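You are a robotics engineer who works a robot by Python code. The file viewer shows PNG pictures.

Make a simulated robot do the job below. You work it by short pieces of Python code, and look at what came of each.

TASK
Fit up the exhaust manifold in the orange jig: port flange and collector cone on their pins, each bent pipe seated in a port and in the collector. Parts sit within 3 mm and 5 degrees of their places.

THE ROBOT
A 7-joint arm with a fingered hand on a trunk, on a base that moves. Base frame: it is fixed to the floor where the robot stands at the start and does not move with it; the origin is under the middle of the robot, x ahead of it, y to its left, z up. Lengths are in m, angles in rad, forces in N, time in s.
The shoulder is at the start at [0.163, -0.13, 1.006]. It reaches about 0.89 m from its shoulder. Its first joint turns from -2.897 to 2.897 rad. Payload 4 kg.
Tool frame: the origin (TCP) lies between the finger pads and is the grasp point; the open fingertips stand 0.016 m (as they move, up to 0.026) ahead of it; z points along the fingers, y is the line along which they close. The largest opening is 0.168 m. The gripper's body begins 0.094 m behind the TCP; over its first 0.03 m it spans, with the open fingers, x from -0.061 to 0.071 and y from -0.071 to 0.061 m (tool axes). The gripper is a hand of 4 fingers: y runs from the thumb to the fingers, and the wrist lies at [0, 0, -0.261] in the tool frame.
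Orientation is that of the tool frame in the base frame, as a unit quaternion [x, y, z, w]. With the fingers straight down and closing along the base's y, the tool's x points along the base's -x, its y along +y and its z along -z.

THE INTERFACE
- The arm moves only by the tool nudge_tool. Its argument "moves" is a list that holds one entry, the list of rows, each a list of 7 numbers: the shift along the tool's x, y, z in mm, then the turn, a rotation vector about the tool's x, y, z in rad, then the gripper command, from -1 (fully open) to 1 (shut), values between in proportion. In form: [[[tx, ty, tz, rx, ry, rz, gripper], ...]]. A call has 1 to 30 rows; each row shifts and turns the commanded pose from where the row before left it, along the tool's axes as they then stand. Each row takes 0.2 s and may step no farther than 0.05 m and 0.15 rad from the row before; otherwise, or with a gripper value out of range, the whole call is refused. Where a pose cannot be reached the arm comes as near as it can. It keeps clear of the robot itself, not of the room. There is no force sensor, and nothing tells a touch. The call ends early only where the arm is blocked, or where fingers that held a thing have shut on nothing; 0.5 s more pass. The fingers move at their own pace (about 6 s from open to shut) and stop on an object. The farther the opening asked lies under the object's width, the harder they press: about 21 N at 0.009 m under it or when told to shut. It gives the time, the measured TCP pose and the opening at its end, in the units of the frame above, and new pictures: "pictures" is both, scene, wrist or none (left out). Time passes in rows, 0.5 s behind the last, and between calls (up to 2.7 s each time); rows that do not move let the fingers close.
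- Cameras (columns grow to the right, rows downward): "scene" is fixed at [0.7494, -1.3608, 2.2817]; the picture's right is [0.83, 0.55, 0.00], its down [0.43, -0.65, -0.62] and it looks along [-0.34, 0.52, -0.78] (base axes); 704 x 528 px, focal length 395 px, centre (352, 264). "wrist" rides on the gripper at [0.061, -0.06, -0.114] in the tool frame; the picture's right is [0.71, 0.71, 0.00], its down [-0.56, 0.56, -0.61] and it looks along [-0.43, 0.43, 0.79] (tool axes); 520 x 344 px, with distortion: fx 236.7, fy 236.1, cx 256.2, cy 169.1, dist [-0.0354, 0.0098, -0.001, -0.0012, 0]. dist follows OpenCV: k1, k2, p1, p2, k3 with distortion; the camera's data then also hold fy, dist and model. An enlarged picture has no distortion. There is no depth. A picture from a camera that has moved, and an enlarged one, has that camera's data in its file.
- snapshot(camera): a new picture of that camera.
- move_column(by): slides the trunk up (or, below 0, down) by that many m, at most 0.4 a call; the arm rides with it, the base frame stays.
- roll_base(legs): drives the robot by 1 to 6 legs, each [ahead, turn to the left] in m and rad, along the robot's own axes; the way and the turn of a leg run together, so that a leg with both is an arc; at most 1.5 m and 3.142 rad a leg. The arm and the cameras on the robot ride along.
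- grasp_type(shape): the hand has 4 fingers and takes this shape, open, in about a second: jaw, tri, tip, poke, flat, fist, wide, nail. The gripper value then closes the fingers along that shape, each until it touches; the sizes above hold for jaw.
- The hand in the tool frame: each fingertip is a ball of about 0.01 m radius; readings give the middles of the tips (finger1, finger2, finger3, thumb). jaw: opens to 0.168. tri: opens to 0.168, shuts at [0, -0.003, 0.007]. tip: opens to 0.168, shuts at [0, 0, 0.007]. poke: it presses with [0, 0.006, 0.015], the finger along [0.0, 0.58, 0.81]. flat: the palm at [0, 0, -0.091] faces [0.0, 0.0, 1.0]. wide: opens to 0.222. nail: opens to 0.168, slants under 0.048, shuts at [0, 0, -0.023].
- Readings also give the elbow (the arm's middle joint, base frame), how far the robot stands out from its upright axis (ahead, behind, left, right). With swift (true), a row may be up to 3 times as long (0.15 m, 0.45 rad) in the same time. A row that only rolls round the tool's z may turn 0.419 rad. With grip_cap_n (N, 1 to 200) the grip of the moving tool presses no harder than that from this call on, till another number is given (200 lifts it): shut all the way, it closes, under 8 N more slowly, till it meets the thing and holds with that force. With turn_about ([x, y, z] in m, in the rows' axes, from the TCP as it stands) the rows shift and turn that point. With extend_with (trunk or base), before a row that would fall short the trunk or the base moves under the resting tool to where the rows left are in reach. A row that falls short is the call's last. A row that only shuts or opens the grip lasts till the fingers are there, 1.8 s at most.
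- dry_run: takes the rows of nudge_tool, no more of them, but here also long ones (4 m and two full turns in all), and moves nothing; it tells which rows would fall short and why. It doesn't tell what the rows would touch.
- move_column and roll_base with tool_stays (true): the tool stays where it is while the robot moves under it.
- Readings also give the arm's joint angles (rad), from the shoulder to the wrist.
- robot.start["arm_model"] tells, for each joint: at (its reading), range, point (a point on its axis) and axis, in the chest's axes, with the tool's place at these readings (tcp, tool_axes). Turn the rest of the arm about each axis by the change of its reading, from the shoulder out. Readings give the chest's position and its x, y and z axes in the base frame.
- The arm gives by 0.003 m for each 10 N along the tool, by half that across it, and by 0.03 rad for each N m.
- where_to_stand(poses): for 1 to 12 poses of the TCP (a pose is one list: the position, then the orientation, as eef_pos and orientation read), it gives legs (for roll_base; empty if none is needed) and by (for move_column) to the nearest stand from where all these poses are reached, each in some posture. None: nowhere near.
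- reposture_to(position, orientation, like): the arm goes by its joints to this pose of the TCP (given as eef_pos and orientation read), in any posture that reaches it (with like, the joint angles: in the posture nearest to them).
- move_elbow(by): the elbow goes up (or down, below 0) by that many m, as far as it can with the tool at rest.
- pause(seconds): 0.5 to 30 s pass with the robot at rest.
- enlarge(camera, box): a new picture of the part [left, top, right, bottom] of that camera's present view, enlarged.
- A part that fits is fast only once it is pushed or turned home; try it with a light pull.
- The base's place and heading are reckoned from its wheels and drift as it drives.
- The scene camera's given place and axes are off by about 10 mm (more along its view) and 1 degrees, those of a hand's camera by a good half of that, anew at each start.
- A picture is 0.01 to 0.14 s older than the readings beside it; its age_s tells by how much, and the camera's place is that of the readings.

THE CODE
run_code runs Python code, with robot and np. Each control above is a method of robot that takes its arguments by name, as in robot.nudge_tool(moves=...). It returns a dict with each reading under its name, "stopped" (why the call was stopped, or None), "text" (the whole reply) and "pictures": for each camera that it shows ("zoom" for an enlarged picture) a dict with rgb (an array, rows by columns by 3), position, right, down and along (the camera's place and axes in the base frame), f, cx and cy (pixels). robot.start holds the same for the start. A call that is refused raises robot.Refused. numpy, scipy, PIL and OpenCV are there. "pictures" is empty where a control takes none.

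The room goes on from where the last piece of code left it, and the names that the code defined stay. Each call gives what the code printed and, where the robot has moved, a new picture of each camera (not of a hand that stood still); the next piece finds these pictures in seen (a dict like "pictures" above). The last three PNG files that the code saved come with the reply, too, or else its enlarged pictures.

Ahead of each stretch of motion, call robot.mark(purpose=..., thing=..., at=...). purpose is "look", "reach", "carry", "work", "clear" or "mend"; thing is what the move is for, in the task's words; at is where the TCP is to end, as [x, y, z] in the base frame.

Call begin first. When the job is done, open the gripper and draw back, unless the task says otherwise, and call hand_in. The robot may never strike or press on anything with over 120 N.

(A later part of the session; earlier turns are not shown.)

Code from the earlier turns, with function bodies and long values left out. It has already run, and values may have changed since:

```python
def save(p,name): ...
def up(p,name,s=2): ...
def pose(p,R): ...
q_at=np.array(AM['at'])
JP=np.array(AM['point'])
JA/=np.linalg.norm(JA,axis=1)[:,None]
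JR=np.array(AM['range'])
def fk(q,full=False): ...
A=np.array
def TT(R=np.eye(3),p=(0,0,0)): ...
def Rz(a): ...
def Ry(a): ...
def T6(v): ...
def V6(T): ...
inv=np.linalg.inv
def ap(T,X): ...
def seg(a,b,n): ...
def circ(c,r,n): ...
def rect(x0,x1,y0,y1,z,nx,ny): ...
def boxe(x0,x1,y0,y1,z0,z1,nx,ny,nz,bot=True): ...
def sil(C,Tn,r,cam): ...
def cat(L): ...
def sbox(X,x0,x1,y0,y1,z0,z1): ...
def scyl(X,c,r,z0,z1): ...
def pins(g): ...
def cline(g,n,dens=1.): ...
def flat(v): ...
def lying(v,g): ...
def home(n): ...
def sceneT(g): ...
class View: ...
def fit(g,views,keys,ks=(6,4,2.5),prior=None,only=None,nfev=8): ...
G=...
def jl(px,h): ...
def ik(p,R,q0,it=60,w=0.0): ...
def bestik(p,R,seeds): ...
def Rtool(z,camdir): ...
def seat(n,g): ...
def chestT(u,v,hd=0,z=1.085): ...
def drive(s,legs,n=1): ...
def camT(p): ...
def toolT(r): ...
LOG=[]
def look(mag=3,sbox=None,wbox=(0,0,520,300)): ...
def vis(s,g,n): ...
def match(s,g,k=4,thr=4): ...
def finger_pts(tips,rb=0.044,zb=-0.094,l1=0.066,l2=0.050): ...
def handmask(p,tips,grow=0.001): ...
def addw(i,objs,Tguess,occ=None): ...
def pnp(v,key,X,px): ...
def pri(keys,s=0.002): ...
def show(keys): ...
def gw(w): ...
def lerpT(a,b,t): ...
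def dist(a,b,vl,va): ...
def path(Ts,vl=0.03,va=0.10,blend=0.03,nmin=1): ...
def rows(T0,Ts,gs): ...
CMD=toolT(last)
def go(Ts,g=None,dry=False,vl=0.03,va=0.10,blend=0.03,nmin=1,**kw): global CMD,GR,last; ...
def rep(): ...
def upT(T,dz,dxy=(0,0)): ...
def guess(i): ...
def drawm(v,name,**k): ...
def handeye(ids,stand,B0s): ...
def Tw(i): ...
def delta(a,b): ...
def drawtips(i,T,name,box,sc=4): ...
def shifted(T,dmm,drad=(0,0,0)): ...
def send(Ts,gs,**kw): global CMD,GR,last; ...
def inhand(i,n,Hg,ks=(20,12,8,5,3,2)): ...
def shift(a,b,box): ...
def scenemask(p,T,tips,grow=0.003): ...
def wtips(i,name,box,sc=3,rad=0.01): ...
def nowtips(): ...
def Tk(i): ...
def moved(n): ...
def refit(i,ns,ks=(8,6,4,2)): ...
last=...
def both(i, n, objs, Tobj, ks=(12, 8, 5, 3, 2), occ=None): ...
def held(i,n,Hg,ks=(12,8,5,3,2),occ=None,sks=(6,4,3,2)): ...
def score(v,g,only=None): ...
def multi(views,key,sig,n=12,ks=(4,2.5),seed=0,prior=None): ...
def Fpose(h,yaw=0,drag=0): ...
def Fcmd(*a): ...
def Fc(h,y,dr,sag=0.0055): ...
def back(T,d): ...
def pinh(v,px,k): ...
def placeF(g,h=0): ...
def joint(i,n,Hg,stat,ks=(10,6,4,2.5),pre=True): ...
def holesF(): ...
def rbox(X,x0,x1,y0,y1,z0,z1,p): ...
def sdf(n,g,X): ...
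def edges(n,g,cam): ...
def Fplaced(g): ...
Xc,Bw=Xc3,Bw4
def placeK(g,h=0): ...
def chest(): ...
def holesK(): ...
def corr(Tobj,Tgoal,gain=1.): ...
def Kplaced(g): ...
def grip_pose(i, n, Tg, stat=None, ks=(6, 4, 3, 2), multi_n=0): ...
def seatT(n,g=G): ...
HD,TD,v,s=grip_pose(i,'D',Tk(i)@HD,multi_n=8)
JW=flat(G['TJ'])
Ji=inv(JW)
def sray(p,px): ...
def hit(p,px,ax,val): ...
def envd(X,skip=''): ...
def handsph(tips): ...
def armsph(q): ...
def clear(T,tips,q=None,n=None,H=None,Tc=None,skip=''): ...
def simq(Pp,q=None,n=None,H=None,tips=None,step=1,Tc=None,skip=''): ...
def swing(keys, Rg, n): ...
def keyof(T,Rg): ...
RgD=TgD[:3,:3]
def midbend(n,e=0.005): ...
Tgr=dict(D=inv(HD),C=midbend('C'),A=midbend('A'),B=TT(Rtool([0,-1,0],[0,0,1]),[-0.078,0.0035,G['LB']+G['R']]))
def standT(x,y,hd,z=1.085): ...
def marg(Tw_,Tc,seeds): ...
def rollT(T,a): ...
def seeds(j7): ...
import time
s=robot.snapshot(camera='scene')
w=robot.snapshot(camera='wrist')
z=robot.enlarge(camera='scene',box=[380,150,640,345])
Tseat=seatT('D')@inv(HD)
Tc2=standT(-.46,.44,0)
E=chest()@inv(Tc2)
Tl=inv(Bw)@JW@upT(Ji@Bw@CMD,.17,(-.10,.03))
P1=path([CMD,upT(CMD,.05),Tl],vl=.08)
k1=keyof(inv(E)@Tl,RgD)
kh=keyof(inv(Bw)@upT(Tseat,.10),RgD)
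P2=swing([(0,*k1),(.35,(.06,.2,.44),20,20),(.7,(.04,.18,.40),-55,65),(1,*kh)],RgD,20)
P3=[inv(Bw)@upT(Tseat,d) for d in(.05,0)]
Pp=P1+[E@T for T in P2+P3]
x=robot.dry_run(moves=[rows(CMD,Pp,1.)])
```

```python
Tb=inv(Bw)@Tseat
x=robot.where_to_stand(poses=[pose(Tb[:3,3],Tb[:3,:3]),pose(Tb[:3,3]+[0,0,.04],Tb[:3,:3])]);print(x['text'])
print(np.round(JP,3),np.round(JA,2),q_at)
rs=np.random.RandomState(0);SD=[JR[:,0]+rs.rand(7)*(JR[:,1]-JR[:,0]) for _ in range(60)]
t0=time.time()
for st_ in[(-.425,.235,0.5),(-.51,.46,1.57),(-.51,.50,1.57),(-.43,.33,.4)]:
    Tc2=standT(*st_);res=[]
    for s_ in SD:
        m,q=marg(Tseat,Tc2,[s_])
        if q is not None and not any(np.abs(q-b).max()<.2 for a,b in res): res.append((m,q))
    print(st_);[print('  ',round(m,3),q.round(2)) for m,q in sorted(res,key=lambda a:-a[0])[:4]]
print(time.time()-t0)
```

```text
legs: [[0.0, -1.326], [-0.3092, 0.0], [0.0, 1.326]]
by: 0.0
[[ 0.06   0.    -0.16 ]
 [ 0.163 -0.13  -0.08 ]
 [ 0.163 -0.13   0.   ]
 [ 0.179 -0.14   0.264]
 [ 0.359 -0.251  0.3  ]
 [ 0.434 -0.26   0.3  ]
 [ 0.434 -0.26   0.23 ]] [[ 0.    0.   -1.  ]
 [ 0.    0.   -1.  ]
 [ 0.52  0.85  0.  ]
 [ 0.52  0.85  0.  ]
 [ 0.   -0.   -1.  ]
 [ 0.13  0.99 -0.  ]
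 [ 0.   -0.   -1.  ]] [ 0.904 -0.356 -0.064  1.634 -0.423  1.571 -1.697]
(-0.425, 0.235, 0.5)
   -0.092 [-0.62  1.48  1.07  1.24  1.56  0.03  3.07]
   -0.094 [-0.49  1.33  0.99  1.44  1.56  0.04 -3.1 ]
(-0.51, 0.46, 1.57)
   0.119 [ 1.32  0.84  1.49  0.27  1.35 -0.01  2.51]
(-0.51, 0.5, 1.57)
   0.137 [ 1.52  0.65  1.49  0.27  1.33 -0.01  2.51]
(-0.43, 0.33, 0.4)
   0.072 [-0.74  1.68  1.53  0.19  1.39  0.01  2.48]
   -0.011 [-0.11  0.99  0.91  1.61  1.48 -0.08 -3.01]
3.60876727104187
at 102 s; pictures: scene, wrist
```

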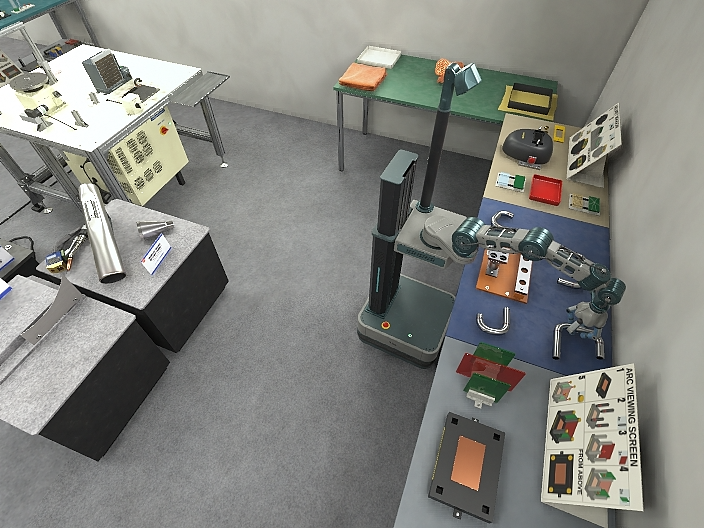

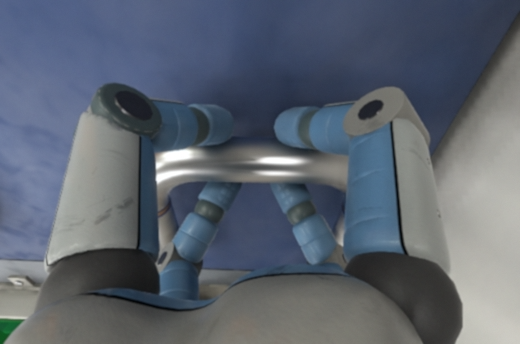

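```python
k0=keyof(CMD,RgD)
keys=[(0,*k0),(.16,(.205,-.205,.365),76,3),(.42,(.125,-.08,.405),30,24),(.72,(.04,.06,.40),-16,62),(1,(-.005,.15,.375),-45,88.2)]
P1=swing(keys,RgD,28)
R_=A(rows(CMD,P1,1.));print(np.linalg.norm(R_[:,:3],axis=1).max(),np.linalg.norm(R_[:,3:6],axis=1).max())
q1=simq(P1,n='D',H=HD,step=3)
def baseJ():
    x,y,h=last['robot x, y, heading'];X=Ji@Bw@TT(Rz(h),[x,y,0]);return A([X[0,3],X[1,3],np.arctan2(X[1,0],X[0,0])])
def chestAt(s): return standT(s[0]+.06*np.cos(s[2]),s[1]+.06*np.sin(s[2]),s[2])
b0=baseJ();print(b0)
S_=drive(b0,[(0,1.72-b0[2]),(.43,0)],5)
q=q1
for s_ in S_: q=simq([P1[-1]],q,n='D',H=HD,Tc=chestAt(s_))
print(S_[-1])
Tc2=chestAt(S_[-1]);kh=keyof(inv(Bw)@upT(Tseat,.04),RgD)
P2=swing([(0,*keyof(P1[-1],RgD)),(.5,(.012,.16,.335),-85,88.2),(.8,(.022,.166,.295),-108,88.2),(1,*kh)],RgD,10)
P3=[inv(Bw)@upT(Tseat,d) for d in(.02,0)]
simq(P2+P3,q,n='D',H=HD,Tc=Tc2)
Pp=P1[3::4]+[chest()@inv(chestAt(s_))@P1[-1] for s_ in S_]+[chest()@inv(Tc2)@T for T in P2+P3]
try: print(len(Pp),robot.dry_run(moves=[rows(CMD,Pp,1.)])['text'])
except Exception as e: print(e)
```

```text
31.7213959341664 0.15071085437540865
0 [ 0.231 -0.24   0.041] [ 0.55 -0.35  0.98  0.86  0.    1.3   0.45] 0.0 hand:table 27 arm:K 43 pipe:table 22 self 205
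3 [ 0.218 -0.215  0.084] [ 0.56 -0.36  0.84  0.97 -0.1   1.34  0.72] 0.0 hand:table 71 arm:K 43 pipe:wall 60 self 201
6 [ 0.2   -0.158  0.119] [ 0.52 -0.33  0.64  1.19 -0.36  1.28  1.25] 0.0 hand:wall 91 arm:K 43 pipe:F 51 self 205
9 [ 0.202 -0.071  0.149] [ 0.45 -0.34  0.41  1.48 -0.47  1.04  1.81] 0.0 hand:wall 92 arm:K 37 pipe:F 36 self 225
12 [ 0.227 -0.012  0.175] [ 0.38 -0.42  0.21  1.74 -0.29  0.72  2.13] 0.0 hand:wall 86 arm:K 31 pipe:F 39 self 243
15 [0.257 0.011 0.216] [ 0.25 -0.48  0.05  1.95  0.05  0.38  2.38] 0.0 hand:wall 79 arm:K 22 pipe:wall 92 self 253
18 [ 0.264 -0.     0.269] [ 0.06 -0.49 -0.05  2.08  0.49  0.13  2.6 ] 0.0 hand:wall 73 arm:K 15 pipe:wall 76 self 257
21 [ 0.241 -0.02   0.315] [-0.14 -0.46 -0.06  2.15  0.92  0.    2.79] 0.0 hand:wall 95 arm:K 13 pipe:wall 82 self 258
24 [ 0.201 -0.032  0.352] [-0.3  -0.41  0.    2.2   1.3  -0.05  2.96] 0.0 hand:wall 135 arm:K 16 pipe:wall 103 self 258
27 [ 0.179 -0.034  0.367] [-0.57 -0.04  0.03  2.21  1.34 -0.14  3.  ] 0.0007 hand:wall 157 arm:K 31 pipe:wall 115 self 257
[-0.461  0.02  -0.092]
0 [ 0.179 -0.034  0.367] [-0.23  0.09  0.01  2.22  1.25 -0.2   2.98] 0.0 hand:wall 157 arm:K 44 pipe:wall 115 self 257
0 [ 0.179 -0.034  0.367] [ 0.11  0.21  0.01  2.19  1.16 -0.25  2.93] 0.0 hand:wall 157 arm:K 54 pipe:wall 115 self 256
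0 [ 0.179 -0.034  0.367] [ 0.45  0.33  0.06  2.13  1.07 -0.29  2.88] 0.0 hand:wall 157 arm:K 72 pipe:wall 115 self 255
0 [ 0.179 -0.034  0.367] [ 0.78  0.44  0.13  2.03  0.99 -0.31  2.84] 0.0 hand:wall 157 arm:table 80 pipe:wall 115 self 255
0 [ 0.179 -0.034  0.367] [ 1.08  0.54  0.21  1.9   0.94 -0.31  2.79] 0.0 hand:wall 157 arm:table 80 pipe:wall 115 self 255
0 [ 0.179 -0.034  0.367] [ 1.26  0.57  0.2   1.89  0.73 -0.37  2.7 ] 0.0 hand:wall 157 arm:table 80 pipe:wall 115 self 254
0 [ 0.179 -0.034  0.367] [ 1.46  0.57  0.24  1.82  0.53 -0.4   2.6 ] 0.0 hand:wall 157 arm:table 80 pipe:wall 115 self 253
0 [ 0.179 -0.034  0.367] [ 1.64  0.54  0.34  1.67  0.35 -0.39  2.5 ] 0.0 hand:wall 157 arm:left 65 pipe:wall 115 self 253
0 [ 0.179 -0.034  0.367] [ 1.82  0.49  0.49  1.45  0.21 -0.33  2.43] 0.0 hand:wall 157 arm:left 78 pipe:wall 115 self 255
0 [ 0.179 -0.034  0.367] [ 2.    0.4   0.69  1.11  0.11 -0.2   2.38] 0.0 hand:wall 157 arm:table 80 pipe:wall 115 self 257
[-0.525  0.445  1.72 ]
0 [ 0.171 -0.043  0.365] [ 1.99  0.4   0.71  1.1   0.17 -0.2   2.4 ] 0.0 hand:wall 165 arm:table 80 pipe:wall 121 self 257
1 [ 0.153 -0.058  0.361] [ 1.97  0.41  0.73  1.08  0.29 -0.19  2.42] 0.0 hand:wall 182 arm:table 80 pipe:wall 134 self 257
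2 [ 0.123 -0.077  0.353] [ 1.94  0.41  0.77  1.03  0.47 -0.18  2.46] 0.0 hand:K 184 arm:table 80 pipe:K 133 self 257
3 [ 0.08  -0.093  0.341] [ 1.92  0.4   0.85  0.95  0.7  -0.14  2.5 ] 0.0 hand:K 172 arm:table 80 pipe:K 120 self 257
4 [ 0.035 -0.1    0.327] [ 1.91  0.37  0.94  0.84  0.92 -0.1   2.52] 0.0 hand:K 158 arm:table 80 pipe:J 105 self 258
5 [-0.018 -0.095  0.311] [ 1.95  0.29  1.07  0.66  1.19 -0.03  2.5 ] 0.0 hand:K 141 arm:table 80 pipe:J 88 self 258
6 [-0.057 -0.083  0.289] [2.05 0.14 1.23 0.44 1.41 0.02 2.45] 0.0 hand:K 120 arm:table 80 pipe:J 67 self 258
7 [-0.066 -0.079  0.267] [2.06 0.13 1.28 0.42 1.45 0.02 2.48] 0.0 hand:K 98 arm:table 80 pipe:J 45 self 258
8 [-0.069 -0.078  0.248] [2.05 0.14 1.32 0.42 1.46 0.01 2.53] 0.0 hand:K 79 arm:table 80 pipe:J 26 self 258
9 [-0.07  -0.077  0.238] [2.04 0.15 1.34 0.43 1.46 0.01 2.55] 0.0 hand:K 69 arm:table 80 pipe:K 17 self 258
10 [-0.07  -0.077  0.218] [2.03 0.16 1.37 0.44 1.46 0.   2.58] 0.0 hand:K 50 arm:table 80 pipe:K -1 self 258
11 [-0.07  -0.077  0.198] [2.04 0.14 1.42 0.43 1.46 0.   2.61] 0.0 hand:K 30 arm:table 80 pipe:K -21 self 258
29 every row is in reach
fingertips at the last pose, as now bent (base frame): [[-0.188, -0.535, 1.076], [-0.187, -0.536, 1.036], [-0.202, -0.571, 1.036], [-0.205, -0.574, 1.077]]
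at 102 s; pictures: scene, wrist
```

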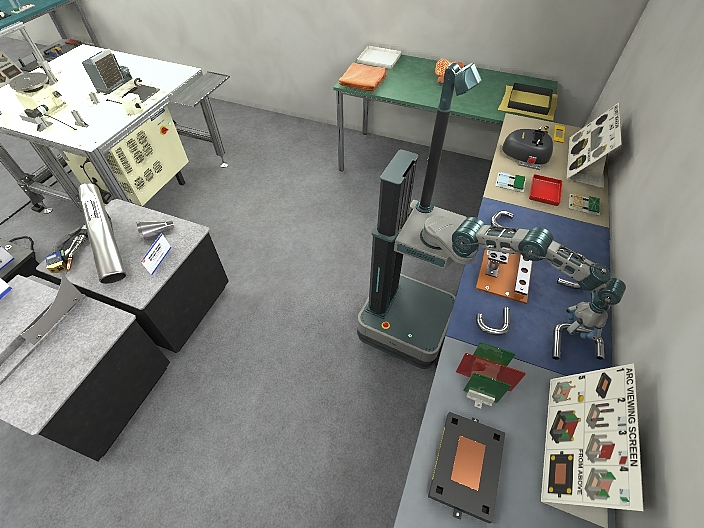

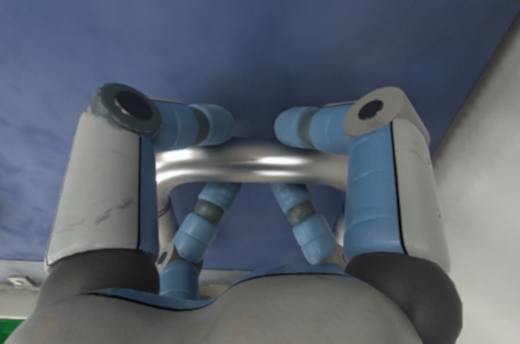

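```python
keys=[(0,*k0),(.16,(.21,-.205,.37),77,3),(.43,(.13,-.085,.41),32,24),(.73,(.045,.05,.40),-10,62),(1,(0.0,.135,.37),-37,88.2)]
P1=swing(keys,RgD,29)
R_=A(rows(CMD,P1,1.));print(np.linalg.norm(R_[:,:3],axis=1).max(),np.linalg.norm(R_[:,3:6],axis=1).max())
simq(P1,n='D',H=HD,step=4)
x=robot.dry_run(moves=[rows(CMD,P1,1.)]);print(x['text'])
if 'every row' in x['text']:
    robot.mark(purpose='carry',thing='bent pipe (outer right)',at=[float(a) for a in (inv(Bw)@Tseat)[:3,3]])
    send(P1,1.)
    print(last['text'])
```

```text
28.57509118561819 0.13709925628769198
0 [ 0.231 -0.24   0.041] [ 0.55 -0.34  0.98  0.85  0.    1.31  0.45] 0.0 hand:table 27 arm:K 43 pipe:table 22 self 205
4 [ 0.216 -0.202  0.102] [ 0.53 -0.33  0.8   0.98 -0.2   1.37  0.86] 0.0 hand:wall 80 arm:K 43 pipe:wall 64 self 199
8 [ 0.202 -0.113  0.14 ] [ 0.44 -0.25  0.54  1.3  -0.52  1.2   1.58] 0.0 hand:wall 88 arm:K 36 pipe:F 40 self 212
12 [ 0.223 -0.024  0.174] [ 0.36 -0.32  0.26  1.66 -0.4   0.83  2.04] 0.0 hand:wall 83 arm:K 30 pipe:F 38 self 238
16 [0.262 0.017 0.221] [ 0.22 -0.39  0.05  1.94 -0.04  0.38  2.33] 0.0 hand:wall 73 arm:K 20 pipe:wall 85 self 254
20 [0.27  0.007 0.285] [-0.02 -0.39 -0.08  2.11  0.47  0.04  2.59] 0.0 hand:wall 68 arm:K 13 pipe:wall 70 self 258
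24 [ 0.239 -0.014  0.337] [-0.26 -0.32 -0.06  2.21  0.98 -0.14  2.84] 0.0 hand:wall 100 arm:K 15 pipe:wall 80 self 257
28 [ 0.208 -0.022  0.362] [-0.39 -0.27  0.01  2.24  1.27 -0.2   3.  ] 0.0 hand:wall 130 arm:K 20 pipe:wall 95 self 257
every row is in reach
fingertips at the last pose, as now bent (base frame): [[1.004, -0.041, 1.241], [1.004, -0.04, 1.201], [1.02, -0.005, 1.202], [1.022, -0.003, 1.243]]
t 108.1 pos [1.0106, -0.0192, 1.2219] err mm [-0.204  2.851  2.971] mrad [-5.881 -6.742  5.963] w 0.054 
 q [-0.387, -0.284, 0.009, 2.241, 1.278, -0.199, 2.998] chest [0.3463, -0.1179, 1.0843] 
 tips [[0.0291, -0.0001, 0.0035], [0.0, 0.028, 0.0028], [-0.0267, -0.0003, 0.003], [-0.0001, -0.0311, 0.0041]]
t: 108.1
eef_pos: [1.0106, -0.0192, 1.2219]
orientation: [0.587, -0.408, 0.688, -0.122]
width: 0.054
shape: jaw
fingertips: [[0.0291, -0.0001, 0.0035], [0.0, 0.028, 0.0028], [-0.0267, -0.0003, 0.003], [-0.0001, -0.0311, 0.0041]]
joint angles: [-0.387, -0.284, 0.009, 2.241, 1.278, -0.199, 2.998]
elbow: [0.5758, -0.0027, 1.348]
joints allow a turn about the tool's z of: [0.0, -5.934]
trunk travel left (down, up): [-0.569, 0.021]
robot x, y, heading: [0.3468, -0.119, 0.116]
stands out: [0.702, 0.258, 0.267, 0.267]
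chest position: [0.3463, -0.1179, 1.0843]
chest axes: [[0.9935, 0.1137, -0.0004], [-0.1137, 0.9935, -0.0002], [0.0004, 0.0003, 1.0]]
at 108 s; pictures: scene, wrist
```

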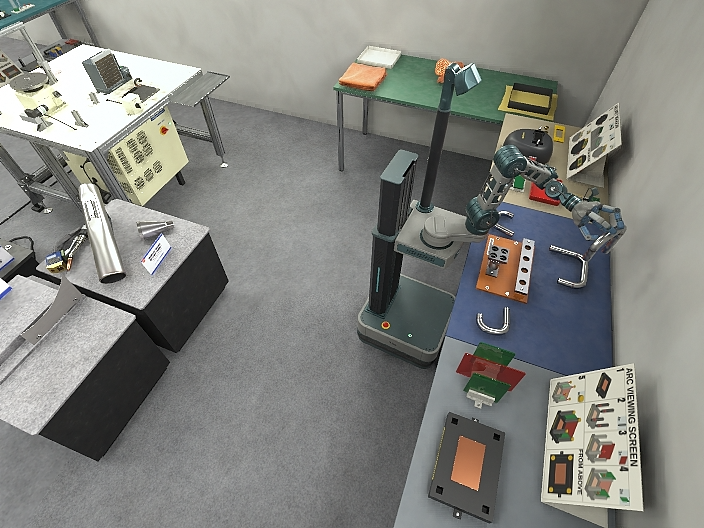

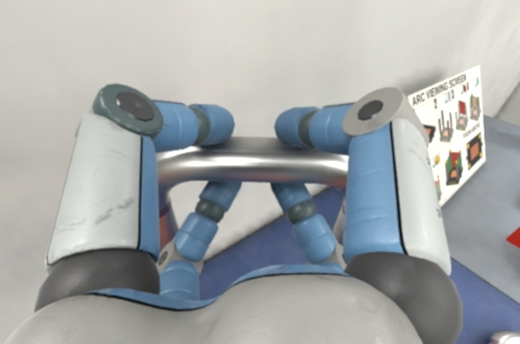

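```python
look(sbox=[540,180,656,275]);i=len(LOG)-1;print(i)
HD0=HD.copy()
Hn,v=inhand(i,'D',HD0,ks=(12,8,5,3,2));print(*delta(HD0,Hn));drawm(v,'w.png',sc=1)
s=View(LOG[i]['s'],sceneT,{'D':lambda g:Tk(i)@Hn},scenemask(LOG[i]['s'],Tk(i),LOG[i]['r']['fingertips']),sig=.3);s.match(G,4);drawm(s,'s.png',sc=2)
```

```text
32
in hand change [-0.182  2.422  0.209 25.497  6.969 -3.821] sd [0.257 0.365 0.409 4.144 3.435 2.195] {'D': (31, 0.14)}
[ 0.225  0.041 -2.427] [-20.513 -15.656  -6.883]
at 108 s; pictures: w.png, s.png
```

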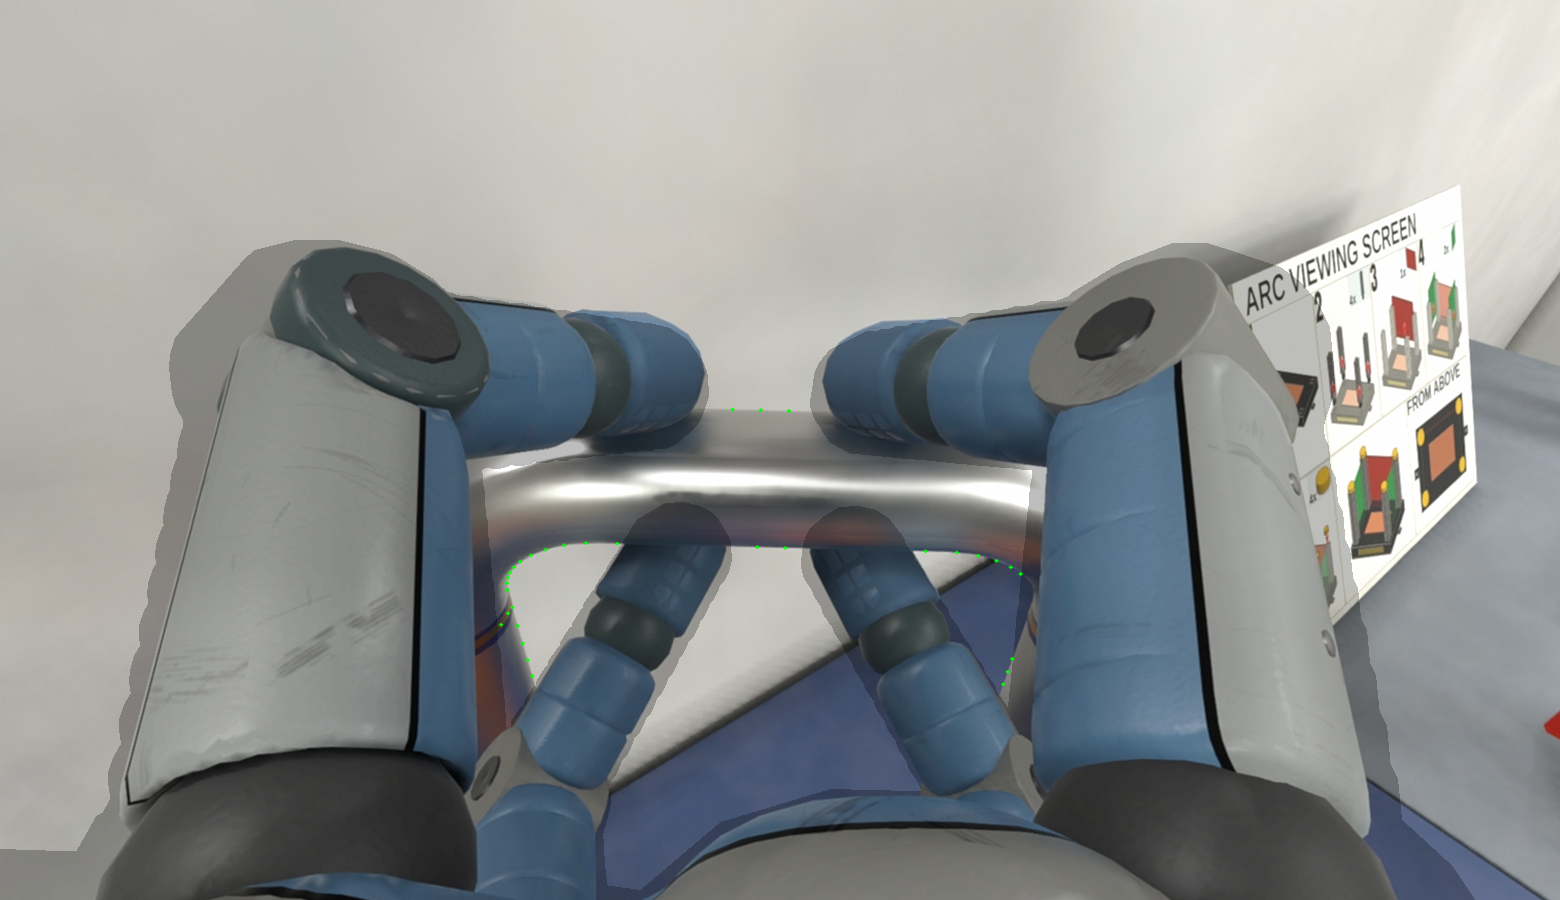

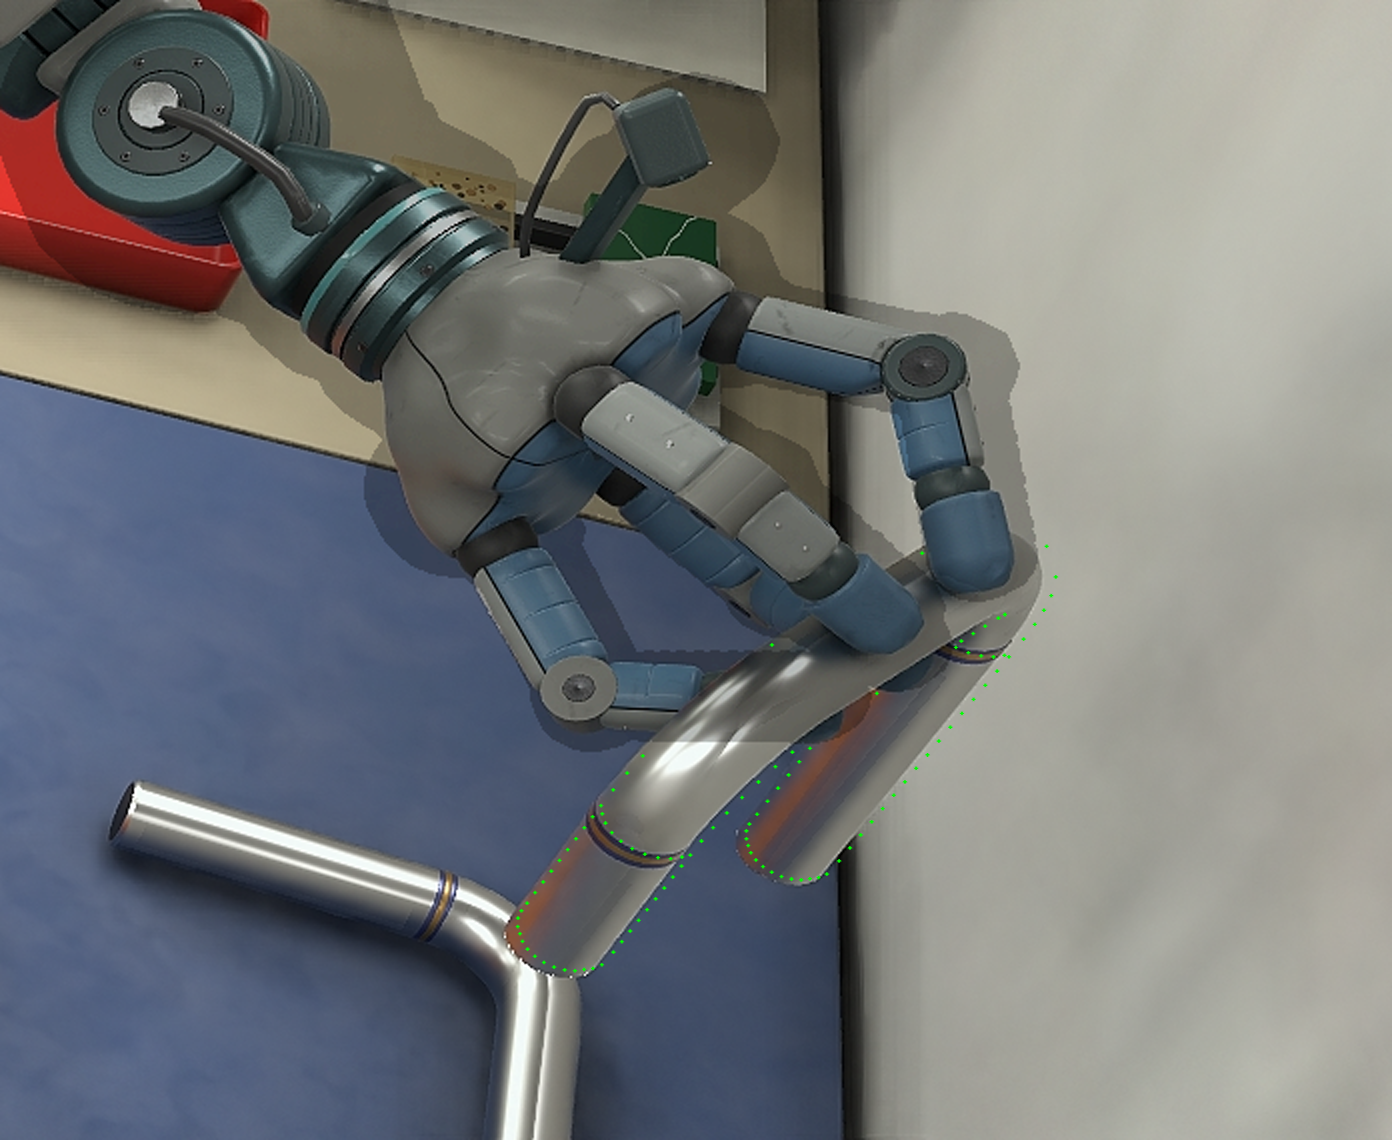

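```python
HD=Hn;Tseat=seatT('D')@inv(HD);RgD=inv(HD)[:3,:3]
T32=toolT(last)
last=robot.roll_base(legs=[[0.0,1.815]],tool_stays=True);print(last['text']);print(baseJ(),*delta(T32,toolT(last)))
```

```text
t: 124.0
eef_pos: [1.0084, -0.0059, 1.2221]
orientation: [0.593, -0.404, 0.685, -0.126]
width: 0.0545
shape: jaw
fingertips: [[0.0291, -0.0001, 0.0035], [0.0, 0.028, 0.0028], [-0.0267, -0.0003, 0.003], [-0.0001, -0.0311, 0.0041]]
joint angles: [1.222, 0.405, 0.166, 1.958, 0.81, -0.372, 2.742]
elbow: [0.5198, 0.0739, 1.3397]
trunk travel left (down, up): [-0.569, 0.021]
robot x, y, heading: [0.3477, -0.1166, 1.948]
stands out: [0.256, 0.261, 0.267, 0.69]
chest position: [0.3464, -0.118, 1.0851]
chest axes: [[-0.3721, 0.9282, 0.0001], [-0.9282, -0.3721, 0.0004], [0.0004, 0.0001, 1.0]]
[-0.46   0.022  1.74 ] [-2.2 13.3  0.2] [ 0.176  7.541 15.834]
at 124 s; pictures: scene, wrist
```

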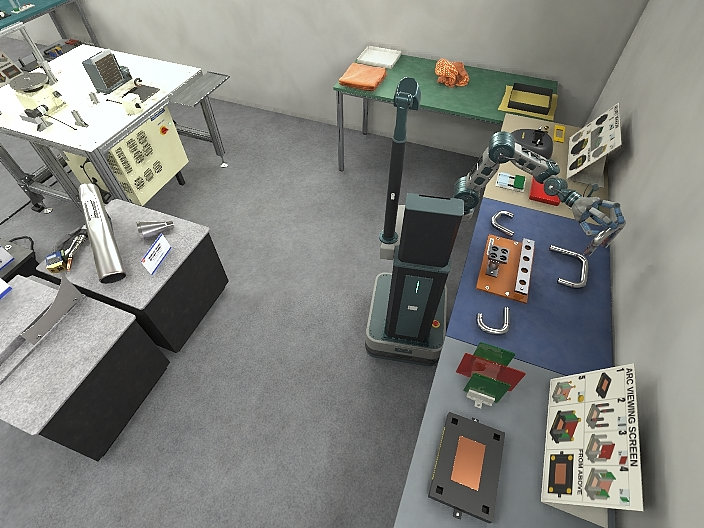

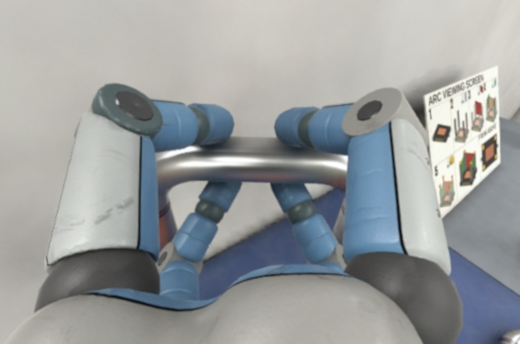

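```python
look(sbox=[540,180,656,275]);i=len(LOG)-1;print(i)
def scene_xy(i,n,H,ks=(25,15,8,5,3,2),key='tmp'):
    G[key]=np.zeros(3);T0=Tk(i)@H;c=TT(p=Tk(i)[:3,3])
    fo=lambda g:c@TT(Rz(g[key][2]),[g[key][0],g[key][1],0])@inv(c)@T0
    s=View(LOG[i]['s'],sceneT,{n:fo},scenemask(LOG[i]['s'],Tk(i),LOG[i]['r']['fingertips'],.006),sig=.3);sd=fit(G,[s],[key],ks=ks);print(i,G[key]*1000,sd,s.stat(G));return G[key].copy(),s
a,s=scene_xy(32,'D',HD);b,s=scene_xy(33,'D',HD);drawm(s,'s.png',sc=2)
print(Ji[:2,:2]@(b-a)[:2]*1000,(b-a)[2])
z=robot.enlarge(camera='scene',box=[340,250,490,370]);save(z['pictures']['zoom'],'z.png')
```

```text
33
32 [-2.669 -3.404  3.286] {'tmp': array([0.042, 0.102, 0.531])} {'D': (97, 0.54)}
33 [-4.032 10.487 32.806] {'tmp': array([0.04 , 0.101, 0.459])} {'D': (79, 0.26)}
[ 1.593 13.866] 0.029520333405488954
at 124 s; pictures: s.png, z.png
```

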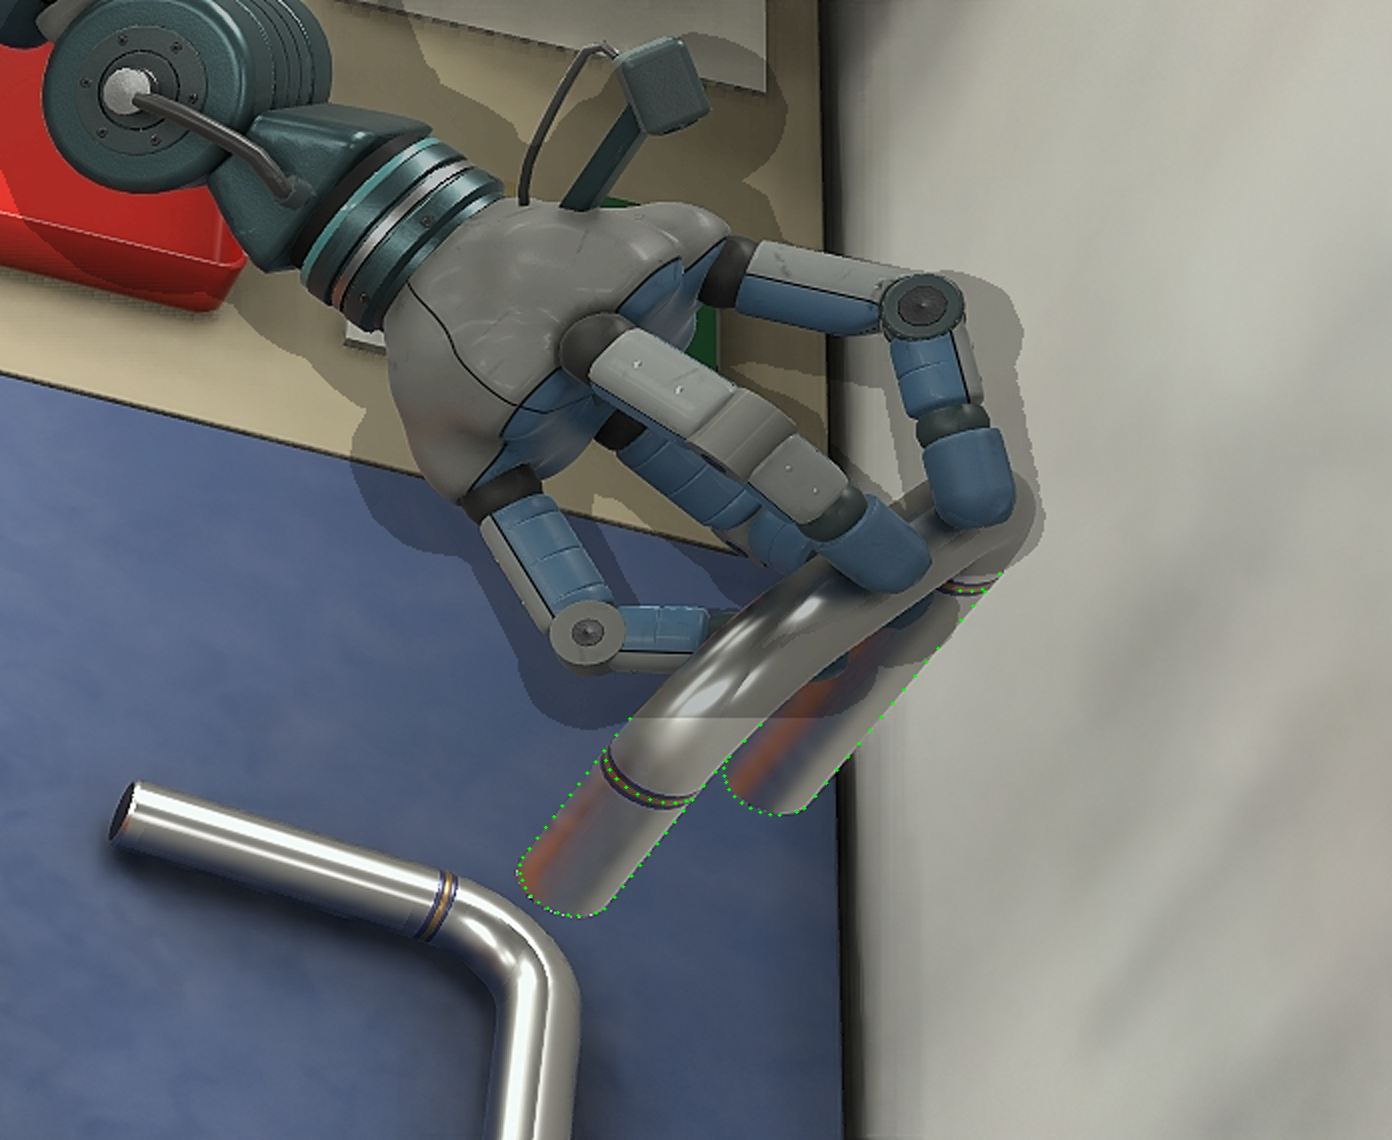

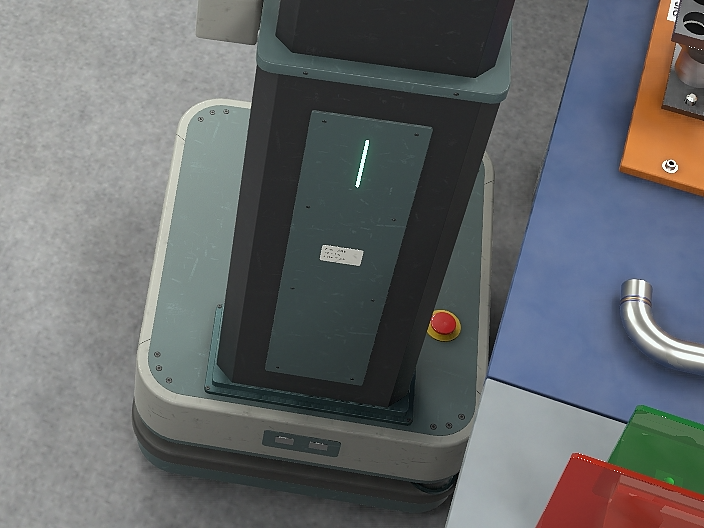

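```python
cb=TT(p=[*ap(Bw,A([*last['robot x, y, heading'][:2],0]))[:2],0]);Bw_st1=Bw.copy();Bw=cb@TT(Rz(.021))@inv(cb)@Bw
def legclear(s):
    P=A([[-.22,y] for y in np.r_[np.linspace(.395,.475,5),np.linspace(-.485,-.4,5)]]+[[-.18,.395],[-.18,.475],[-.18,-.4]]);X=(P-s[:2])@Rz(s[2])[:2,:2];d=np.abs(X)-[.258-.075,.267-.075]
    return (np.linalg.norm(np.maximum(d,0),axis=1)+np.minimum(d.max(1),0)-.075).min()
b0=baseJ();legs=[[0.425,-0.105]];S_=drive(b0,legs,10);print(b0,S_[-1],A([legclear(s_) for s_ in S_]))
print(marg(Tseat,chestAt(S_[-1]),[[1.5,.65,1.49,.27,1.33,0,2.5]]))
last=robot.roll_base(legs=legs,tool_stays=True);print(last['text']);print(baseJ(),*delta(T32,toolT(last)))
```

```text
[-0.46   0.022  1.761] [-0.518  0.443  1.656] [0.073 0.048 0.033 0.029 0.027 0.026 0.026 0.025 0.026 0.026]
(np.float64(0.08852056367277268), array([ 1.732,  0.48 ,  1.515,  0.248,  1.378, -0.032,  2.529]))
t: 133.6
eef_pos: [1.0069, -0.0166, 1.2226]
orientation: [0.592, -0.409, 0.684, -0.12]
width: 0.0536
shape: jaw
fingertips: [[0.0291, -0.0001, 0.0035], [0.0, 0.028, 0.0028], [-0.0267, -0.0003, 0.003], [-0.0001, -0.0311, 0.0041]]
joint angles: [2.028, 0.304, 0.613, 1.251, -0.072, -0.258, 2.33]
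elbow: [0.5135, 0.2225, 1.2801]
trunk travel left (down, up): [-0.57, 0.02]
robot x, y, heading: [0.2159, 0.2812, 1.835]
stands out: [0.262, 0.53, 0.267, 0.723]
chest position: [0.211, 0.2823, 1.086]
chest axes: [[-0.2606, 0.9654, 0.0003], [-0.9654, -0.2606, 0.0004], [0.0005, -0.0002, 1.0]]
[-0.516  0.438  1.648] [-3.7  2.6  0.7] [ 1.072 13.457  1.13 ]
at 134 s; pictures: scene, wrist
```

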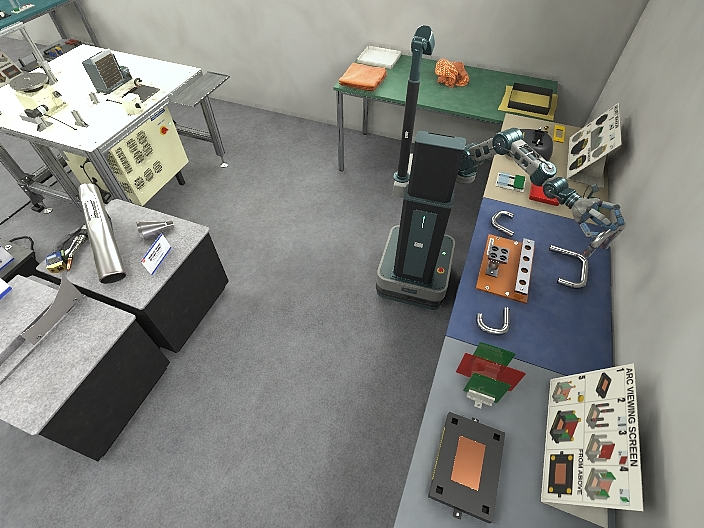

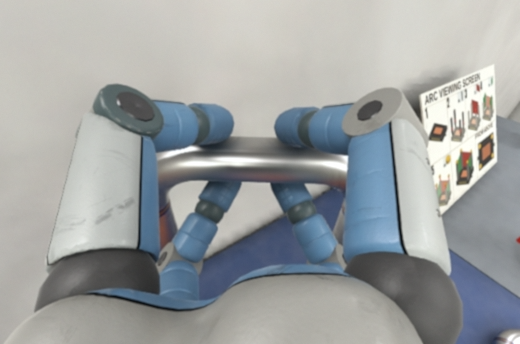

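```python
CMD=toolT(last)
look(sbox=[540,180,656,275]);i=len(LOG)-1
b,s=scene_xy(i,'D',HD);drawm(s,'s.png',sc=1)
d=b-a*[1,1,0]-[0,0,.011];print(d)
c=TT(p=Tk(i)[:3,3]);Bw=c@TT(Rz(d[2]*.7),[d[0],d[1],0])@inv(c)@Bw;print(baseJ())
print(marg(Tseat,chest(),[[1.5,.65,1.49,.27,1.33,0,2.5]]))
kh=keyof(inv(Bw)@upT(Tseat,.03),RgD);kc=keyof(CMD,RgD);print(kc,kh)
P2=swing([(0,*kc),(.45,(.012,.16,.335),-80,89),(.8,(.022,.166,.28),-108,90),(1,*kh)],RgD,16)
P3=[inv(Bw)@upT(Tseat,d) for d in(.02,0,-.003)]
simq(P2+P3,n='D',H=HD,step=2)
R_=A(rows(CMD,P2,1.));print(R_[0],np.linalg.norm(R_[:,:3],axis=1).max(),np.linalg.norm(R_[:,3:6],axis=1).max())
print(robot.dry_run(moves=[rows(CMD,P2+P3+[back(P3[1],.02),back(P3[1],.04),back(P3[1],.06)],1.)])['text'])
```

```text
34 [-0.081  2.15  11.263] {'tmp': array([0.04 , 0.097, 0.45 ])} {'D': (97, 0.33)}
[0.003 0.006 0.   ]
[-0.512  0.443  1.648]
(np.float64(0.09753919030721532), array([ 1.71 ,  0.503,  1.519,  0.244,  1.369, -0.034,  2.528]))
(array([-0.003,  0.154,  0.375]), np.float64(-35.55767754223419), np.float64(88.2761169786012)) (array([0.022, 0.168, 0.229]), np.float64(-110.77225468204581), np.float64(90.00000000000006))
0 [ 0.205 -0.005  0.365] [ 2.02  0.31  0.62  1.24 -0.02 -0.26  2.33] 0.0 hand:wall 132 arm:table 81 pipe:wall 99 self 257
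2 [ 0.177 -0.038  0.359] [ 1.97  0.33  0.65  1.22  0.19 -0.26  2.39] 0.0 hand:wall 158 arm:table 81 pipe:wall 117 self 257
4 [ 0.124 -0.075  0.347] [ 1.91  0.35  0.72  1.15  0.5  -0.24  2.48] 0.0 hand:K 178 arm:table 81 pipe:K 129 self 257
6 [ 0.068 -0.095  0.332] [ 1.87  0.36  0.82  1.05  0.79 -0.19  2.55] 0.0 hand:K 163 arm:table 81 pipe:K 114 self 258
8 [ 0.007 -0.099  0.314] [ 1.86  0.34  0.94  0.91  1.07 -0.12  2.59] 0.0 hand:K 145 arm:left 81 pipe:J 91 self 259
10 [-0.046 -0.087  0.291] [ 1.88  0.29  1.09  0.74  1.32 -0.06  2.59] 0.0 hand:K 121 arm:table 81 pipe:J 68 self 259
12 [-0.065 -0.079  0.259] [ 1.87  0.29  1.18  0.71  1.4  -0.05  2.65] 0.0 hand:K 89 arm:table 81 pipe:J 36 self 259
14 [-0.07  -0.076  0.233] [ 1.87  0.3   1.23  0.71  1.42 -0.05  2.71] 0.0 hand:K 63 arm:table 81 pipe:K 15 self 259
16 [-0.07  -0.076  0.217] [ 1.86  0.3   1.26  0.71  1.43 -0.06  2.74] 0.0 hand:K 48 arm:table 81 pipe:K -1 self 259
18 [-0.07  -0.076  0.194] [ 1.87  0.29  1.32  0.7   1.43 -0.06  2.78] 0.0 hand:K 25 arm:J 75 pipe:F -19 self 259
[ 5.711  7.088  0.278 -0.026  0.026 -0.008  1.   ] 33.63701071027564 0.13717280785851696
every row is in reach
fingertips at the last pose, as now bent (base frame): [[0.736, -0.087, 1.074], [0.736, -0.087, 1.034], [0.774, -0.094, 1.034], [0.777, -0.095, 1.075]]
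at 134 s; pictures: scene, wrist, s.png
```

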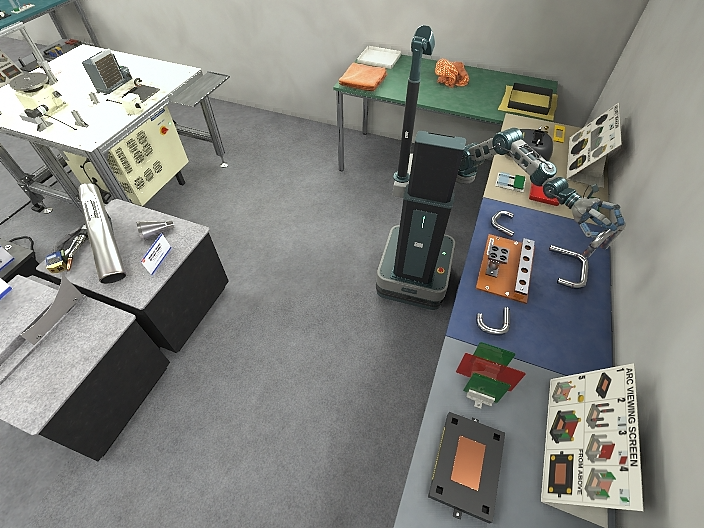

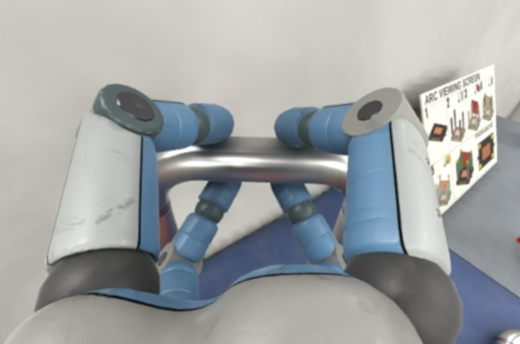

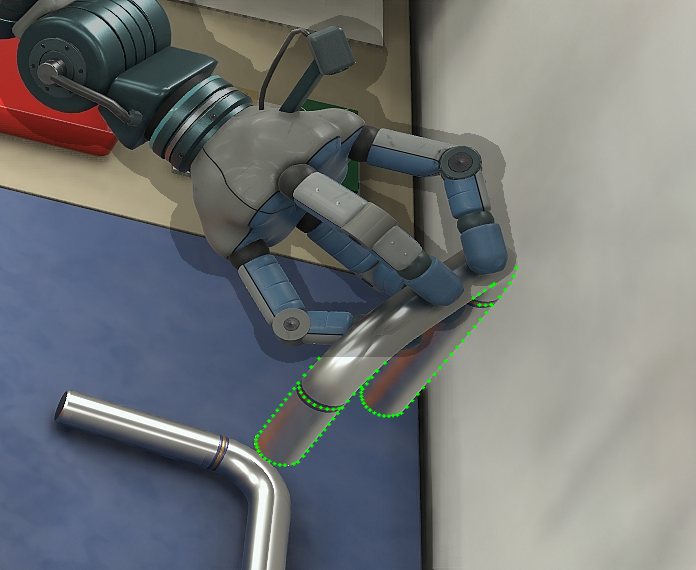

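```python
Th=inv(Bw)@upT(Tseat,.025);kh=keyof(Th,RgD)
P2=swing([(0,*kc),(.45,(.012,.16,.33),-80,89),(.8,(.022,.167,.272),-108.5,90),(1,*kh)],RgD,18)
print(*delta(P2[-1],Th))
robot.mark(purpose='carry',thing='bent pipe (outer right)',at=[float(a) for a in (inv(Bw)@Tseat)[:3,3]])
send(P2,1.)
SBJ=[450,205,566,305]
look(sbox=SBJ,wbox=(0,0,520,344));i=len(LOG)-1;print(i)
up(LOG[i]['s'],'s.png',2);save(LOG[i]['w'],'w.png')
```

```text
[ 0.  0. -0.] [ 0. -0. -0.]
t 137.7 pos [0.744, -0.1469, 1.0769] err mm [-2.015 -0.799 -2.328] mrad [-0.398 -3.076  7.981] w 0.0545 
 q [1.696, 0.524, 1.344, 0.522, 1.358, -0.058, 2.628] chest [0.2114, 0.2822, 1.0869] 
 tips [[0.0291, -0.0001, 0.0035], [0.0, 0.028, 0.0028], [-0.0267, -0.0003, 0.003], [0.0, -0.0309, 0.0028]]
35
at 138 s; pictures: scene, wrist, s.png, w.png
```

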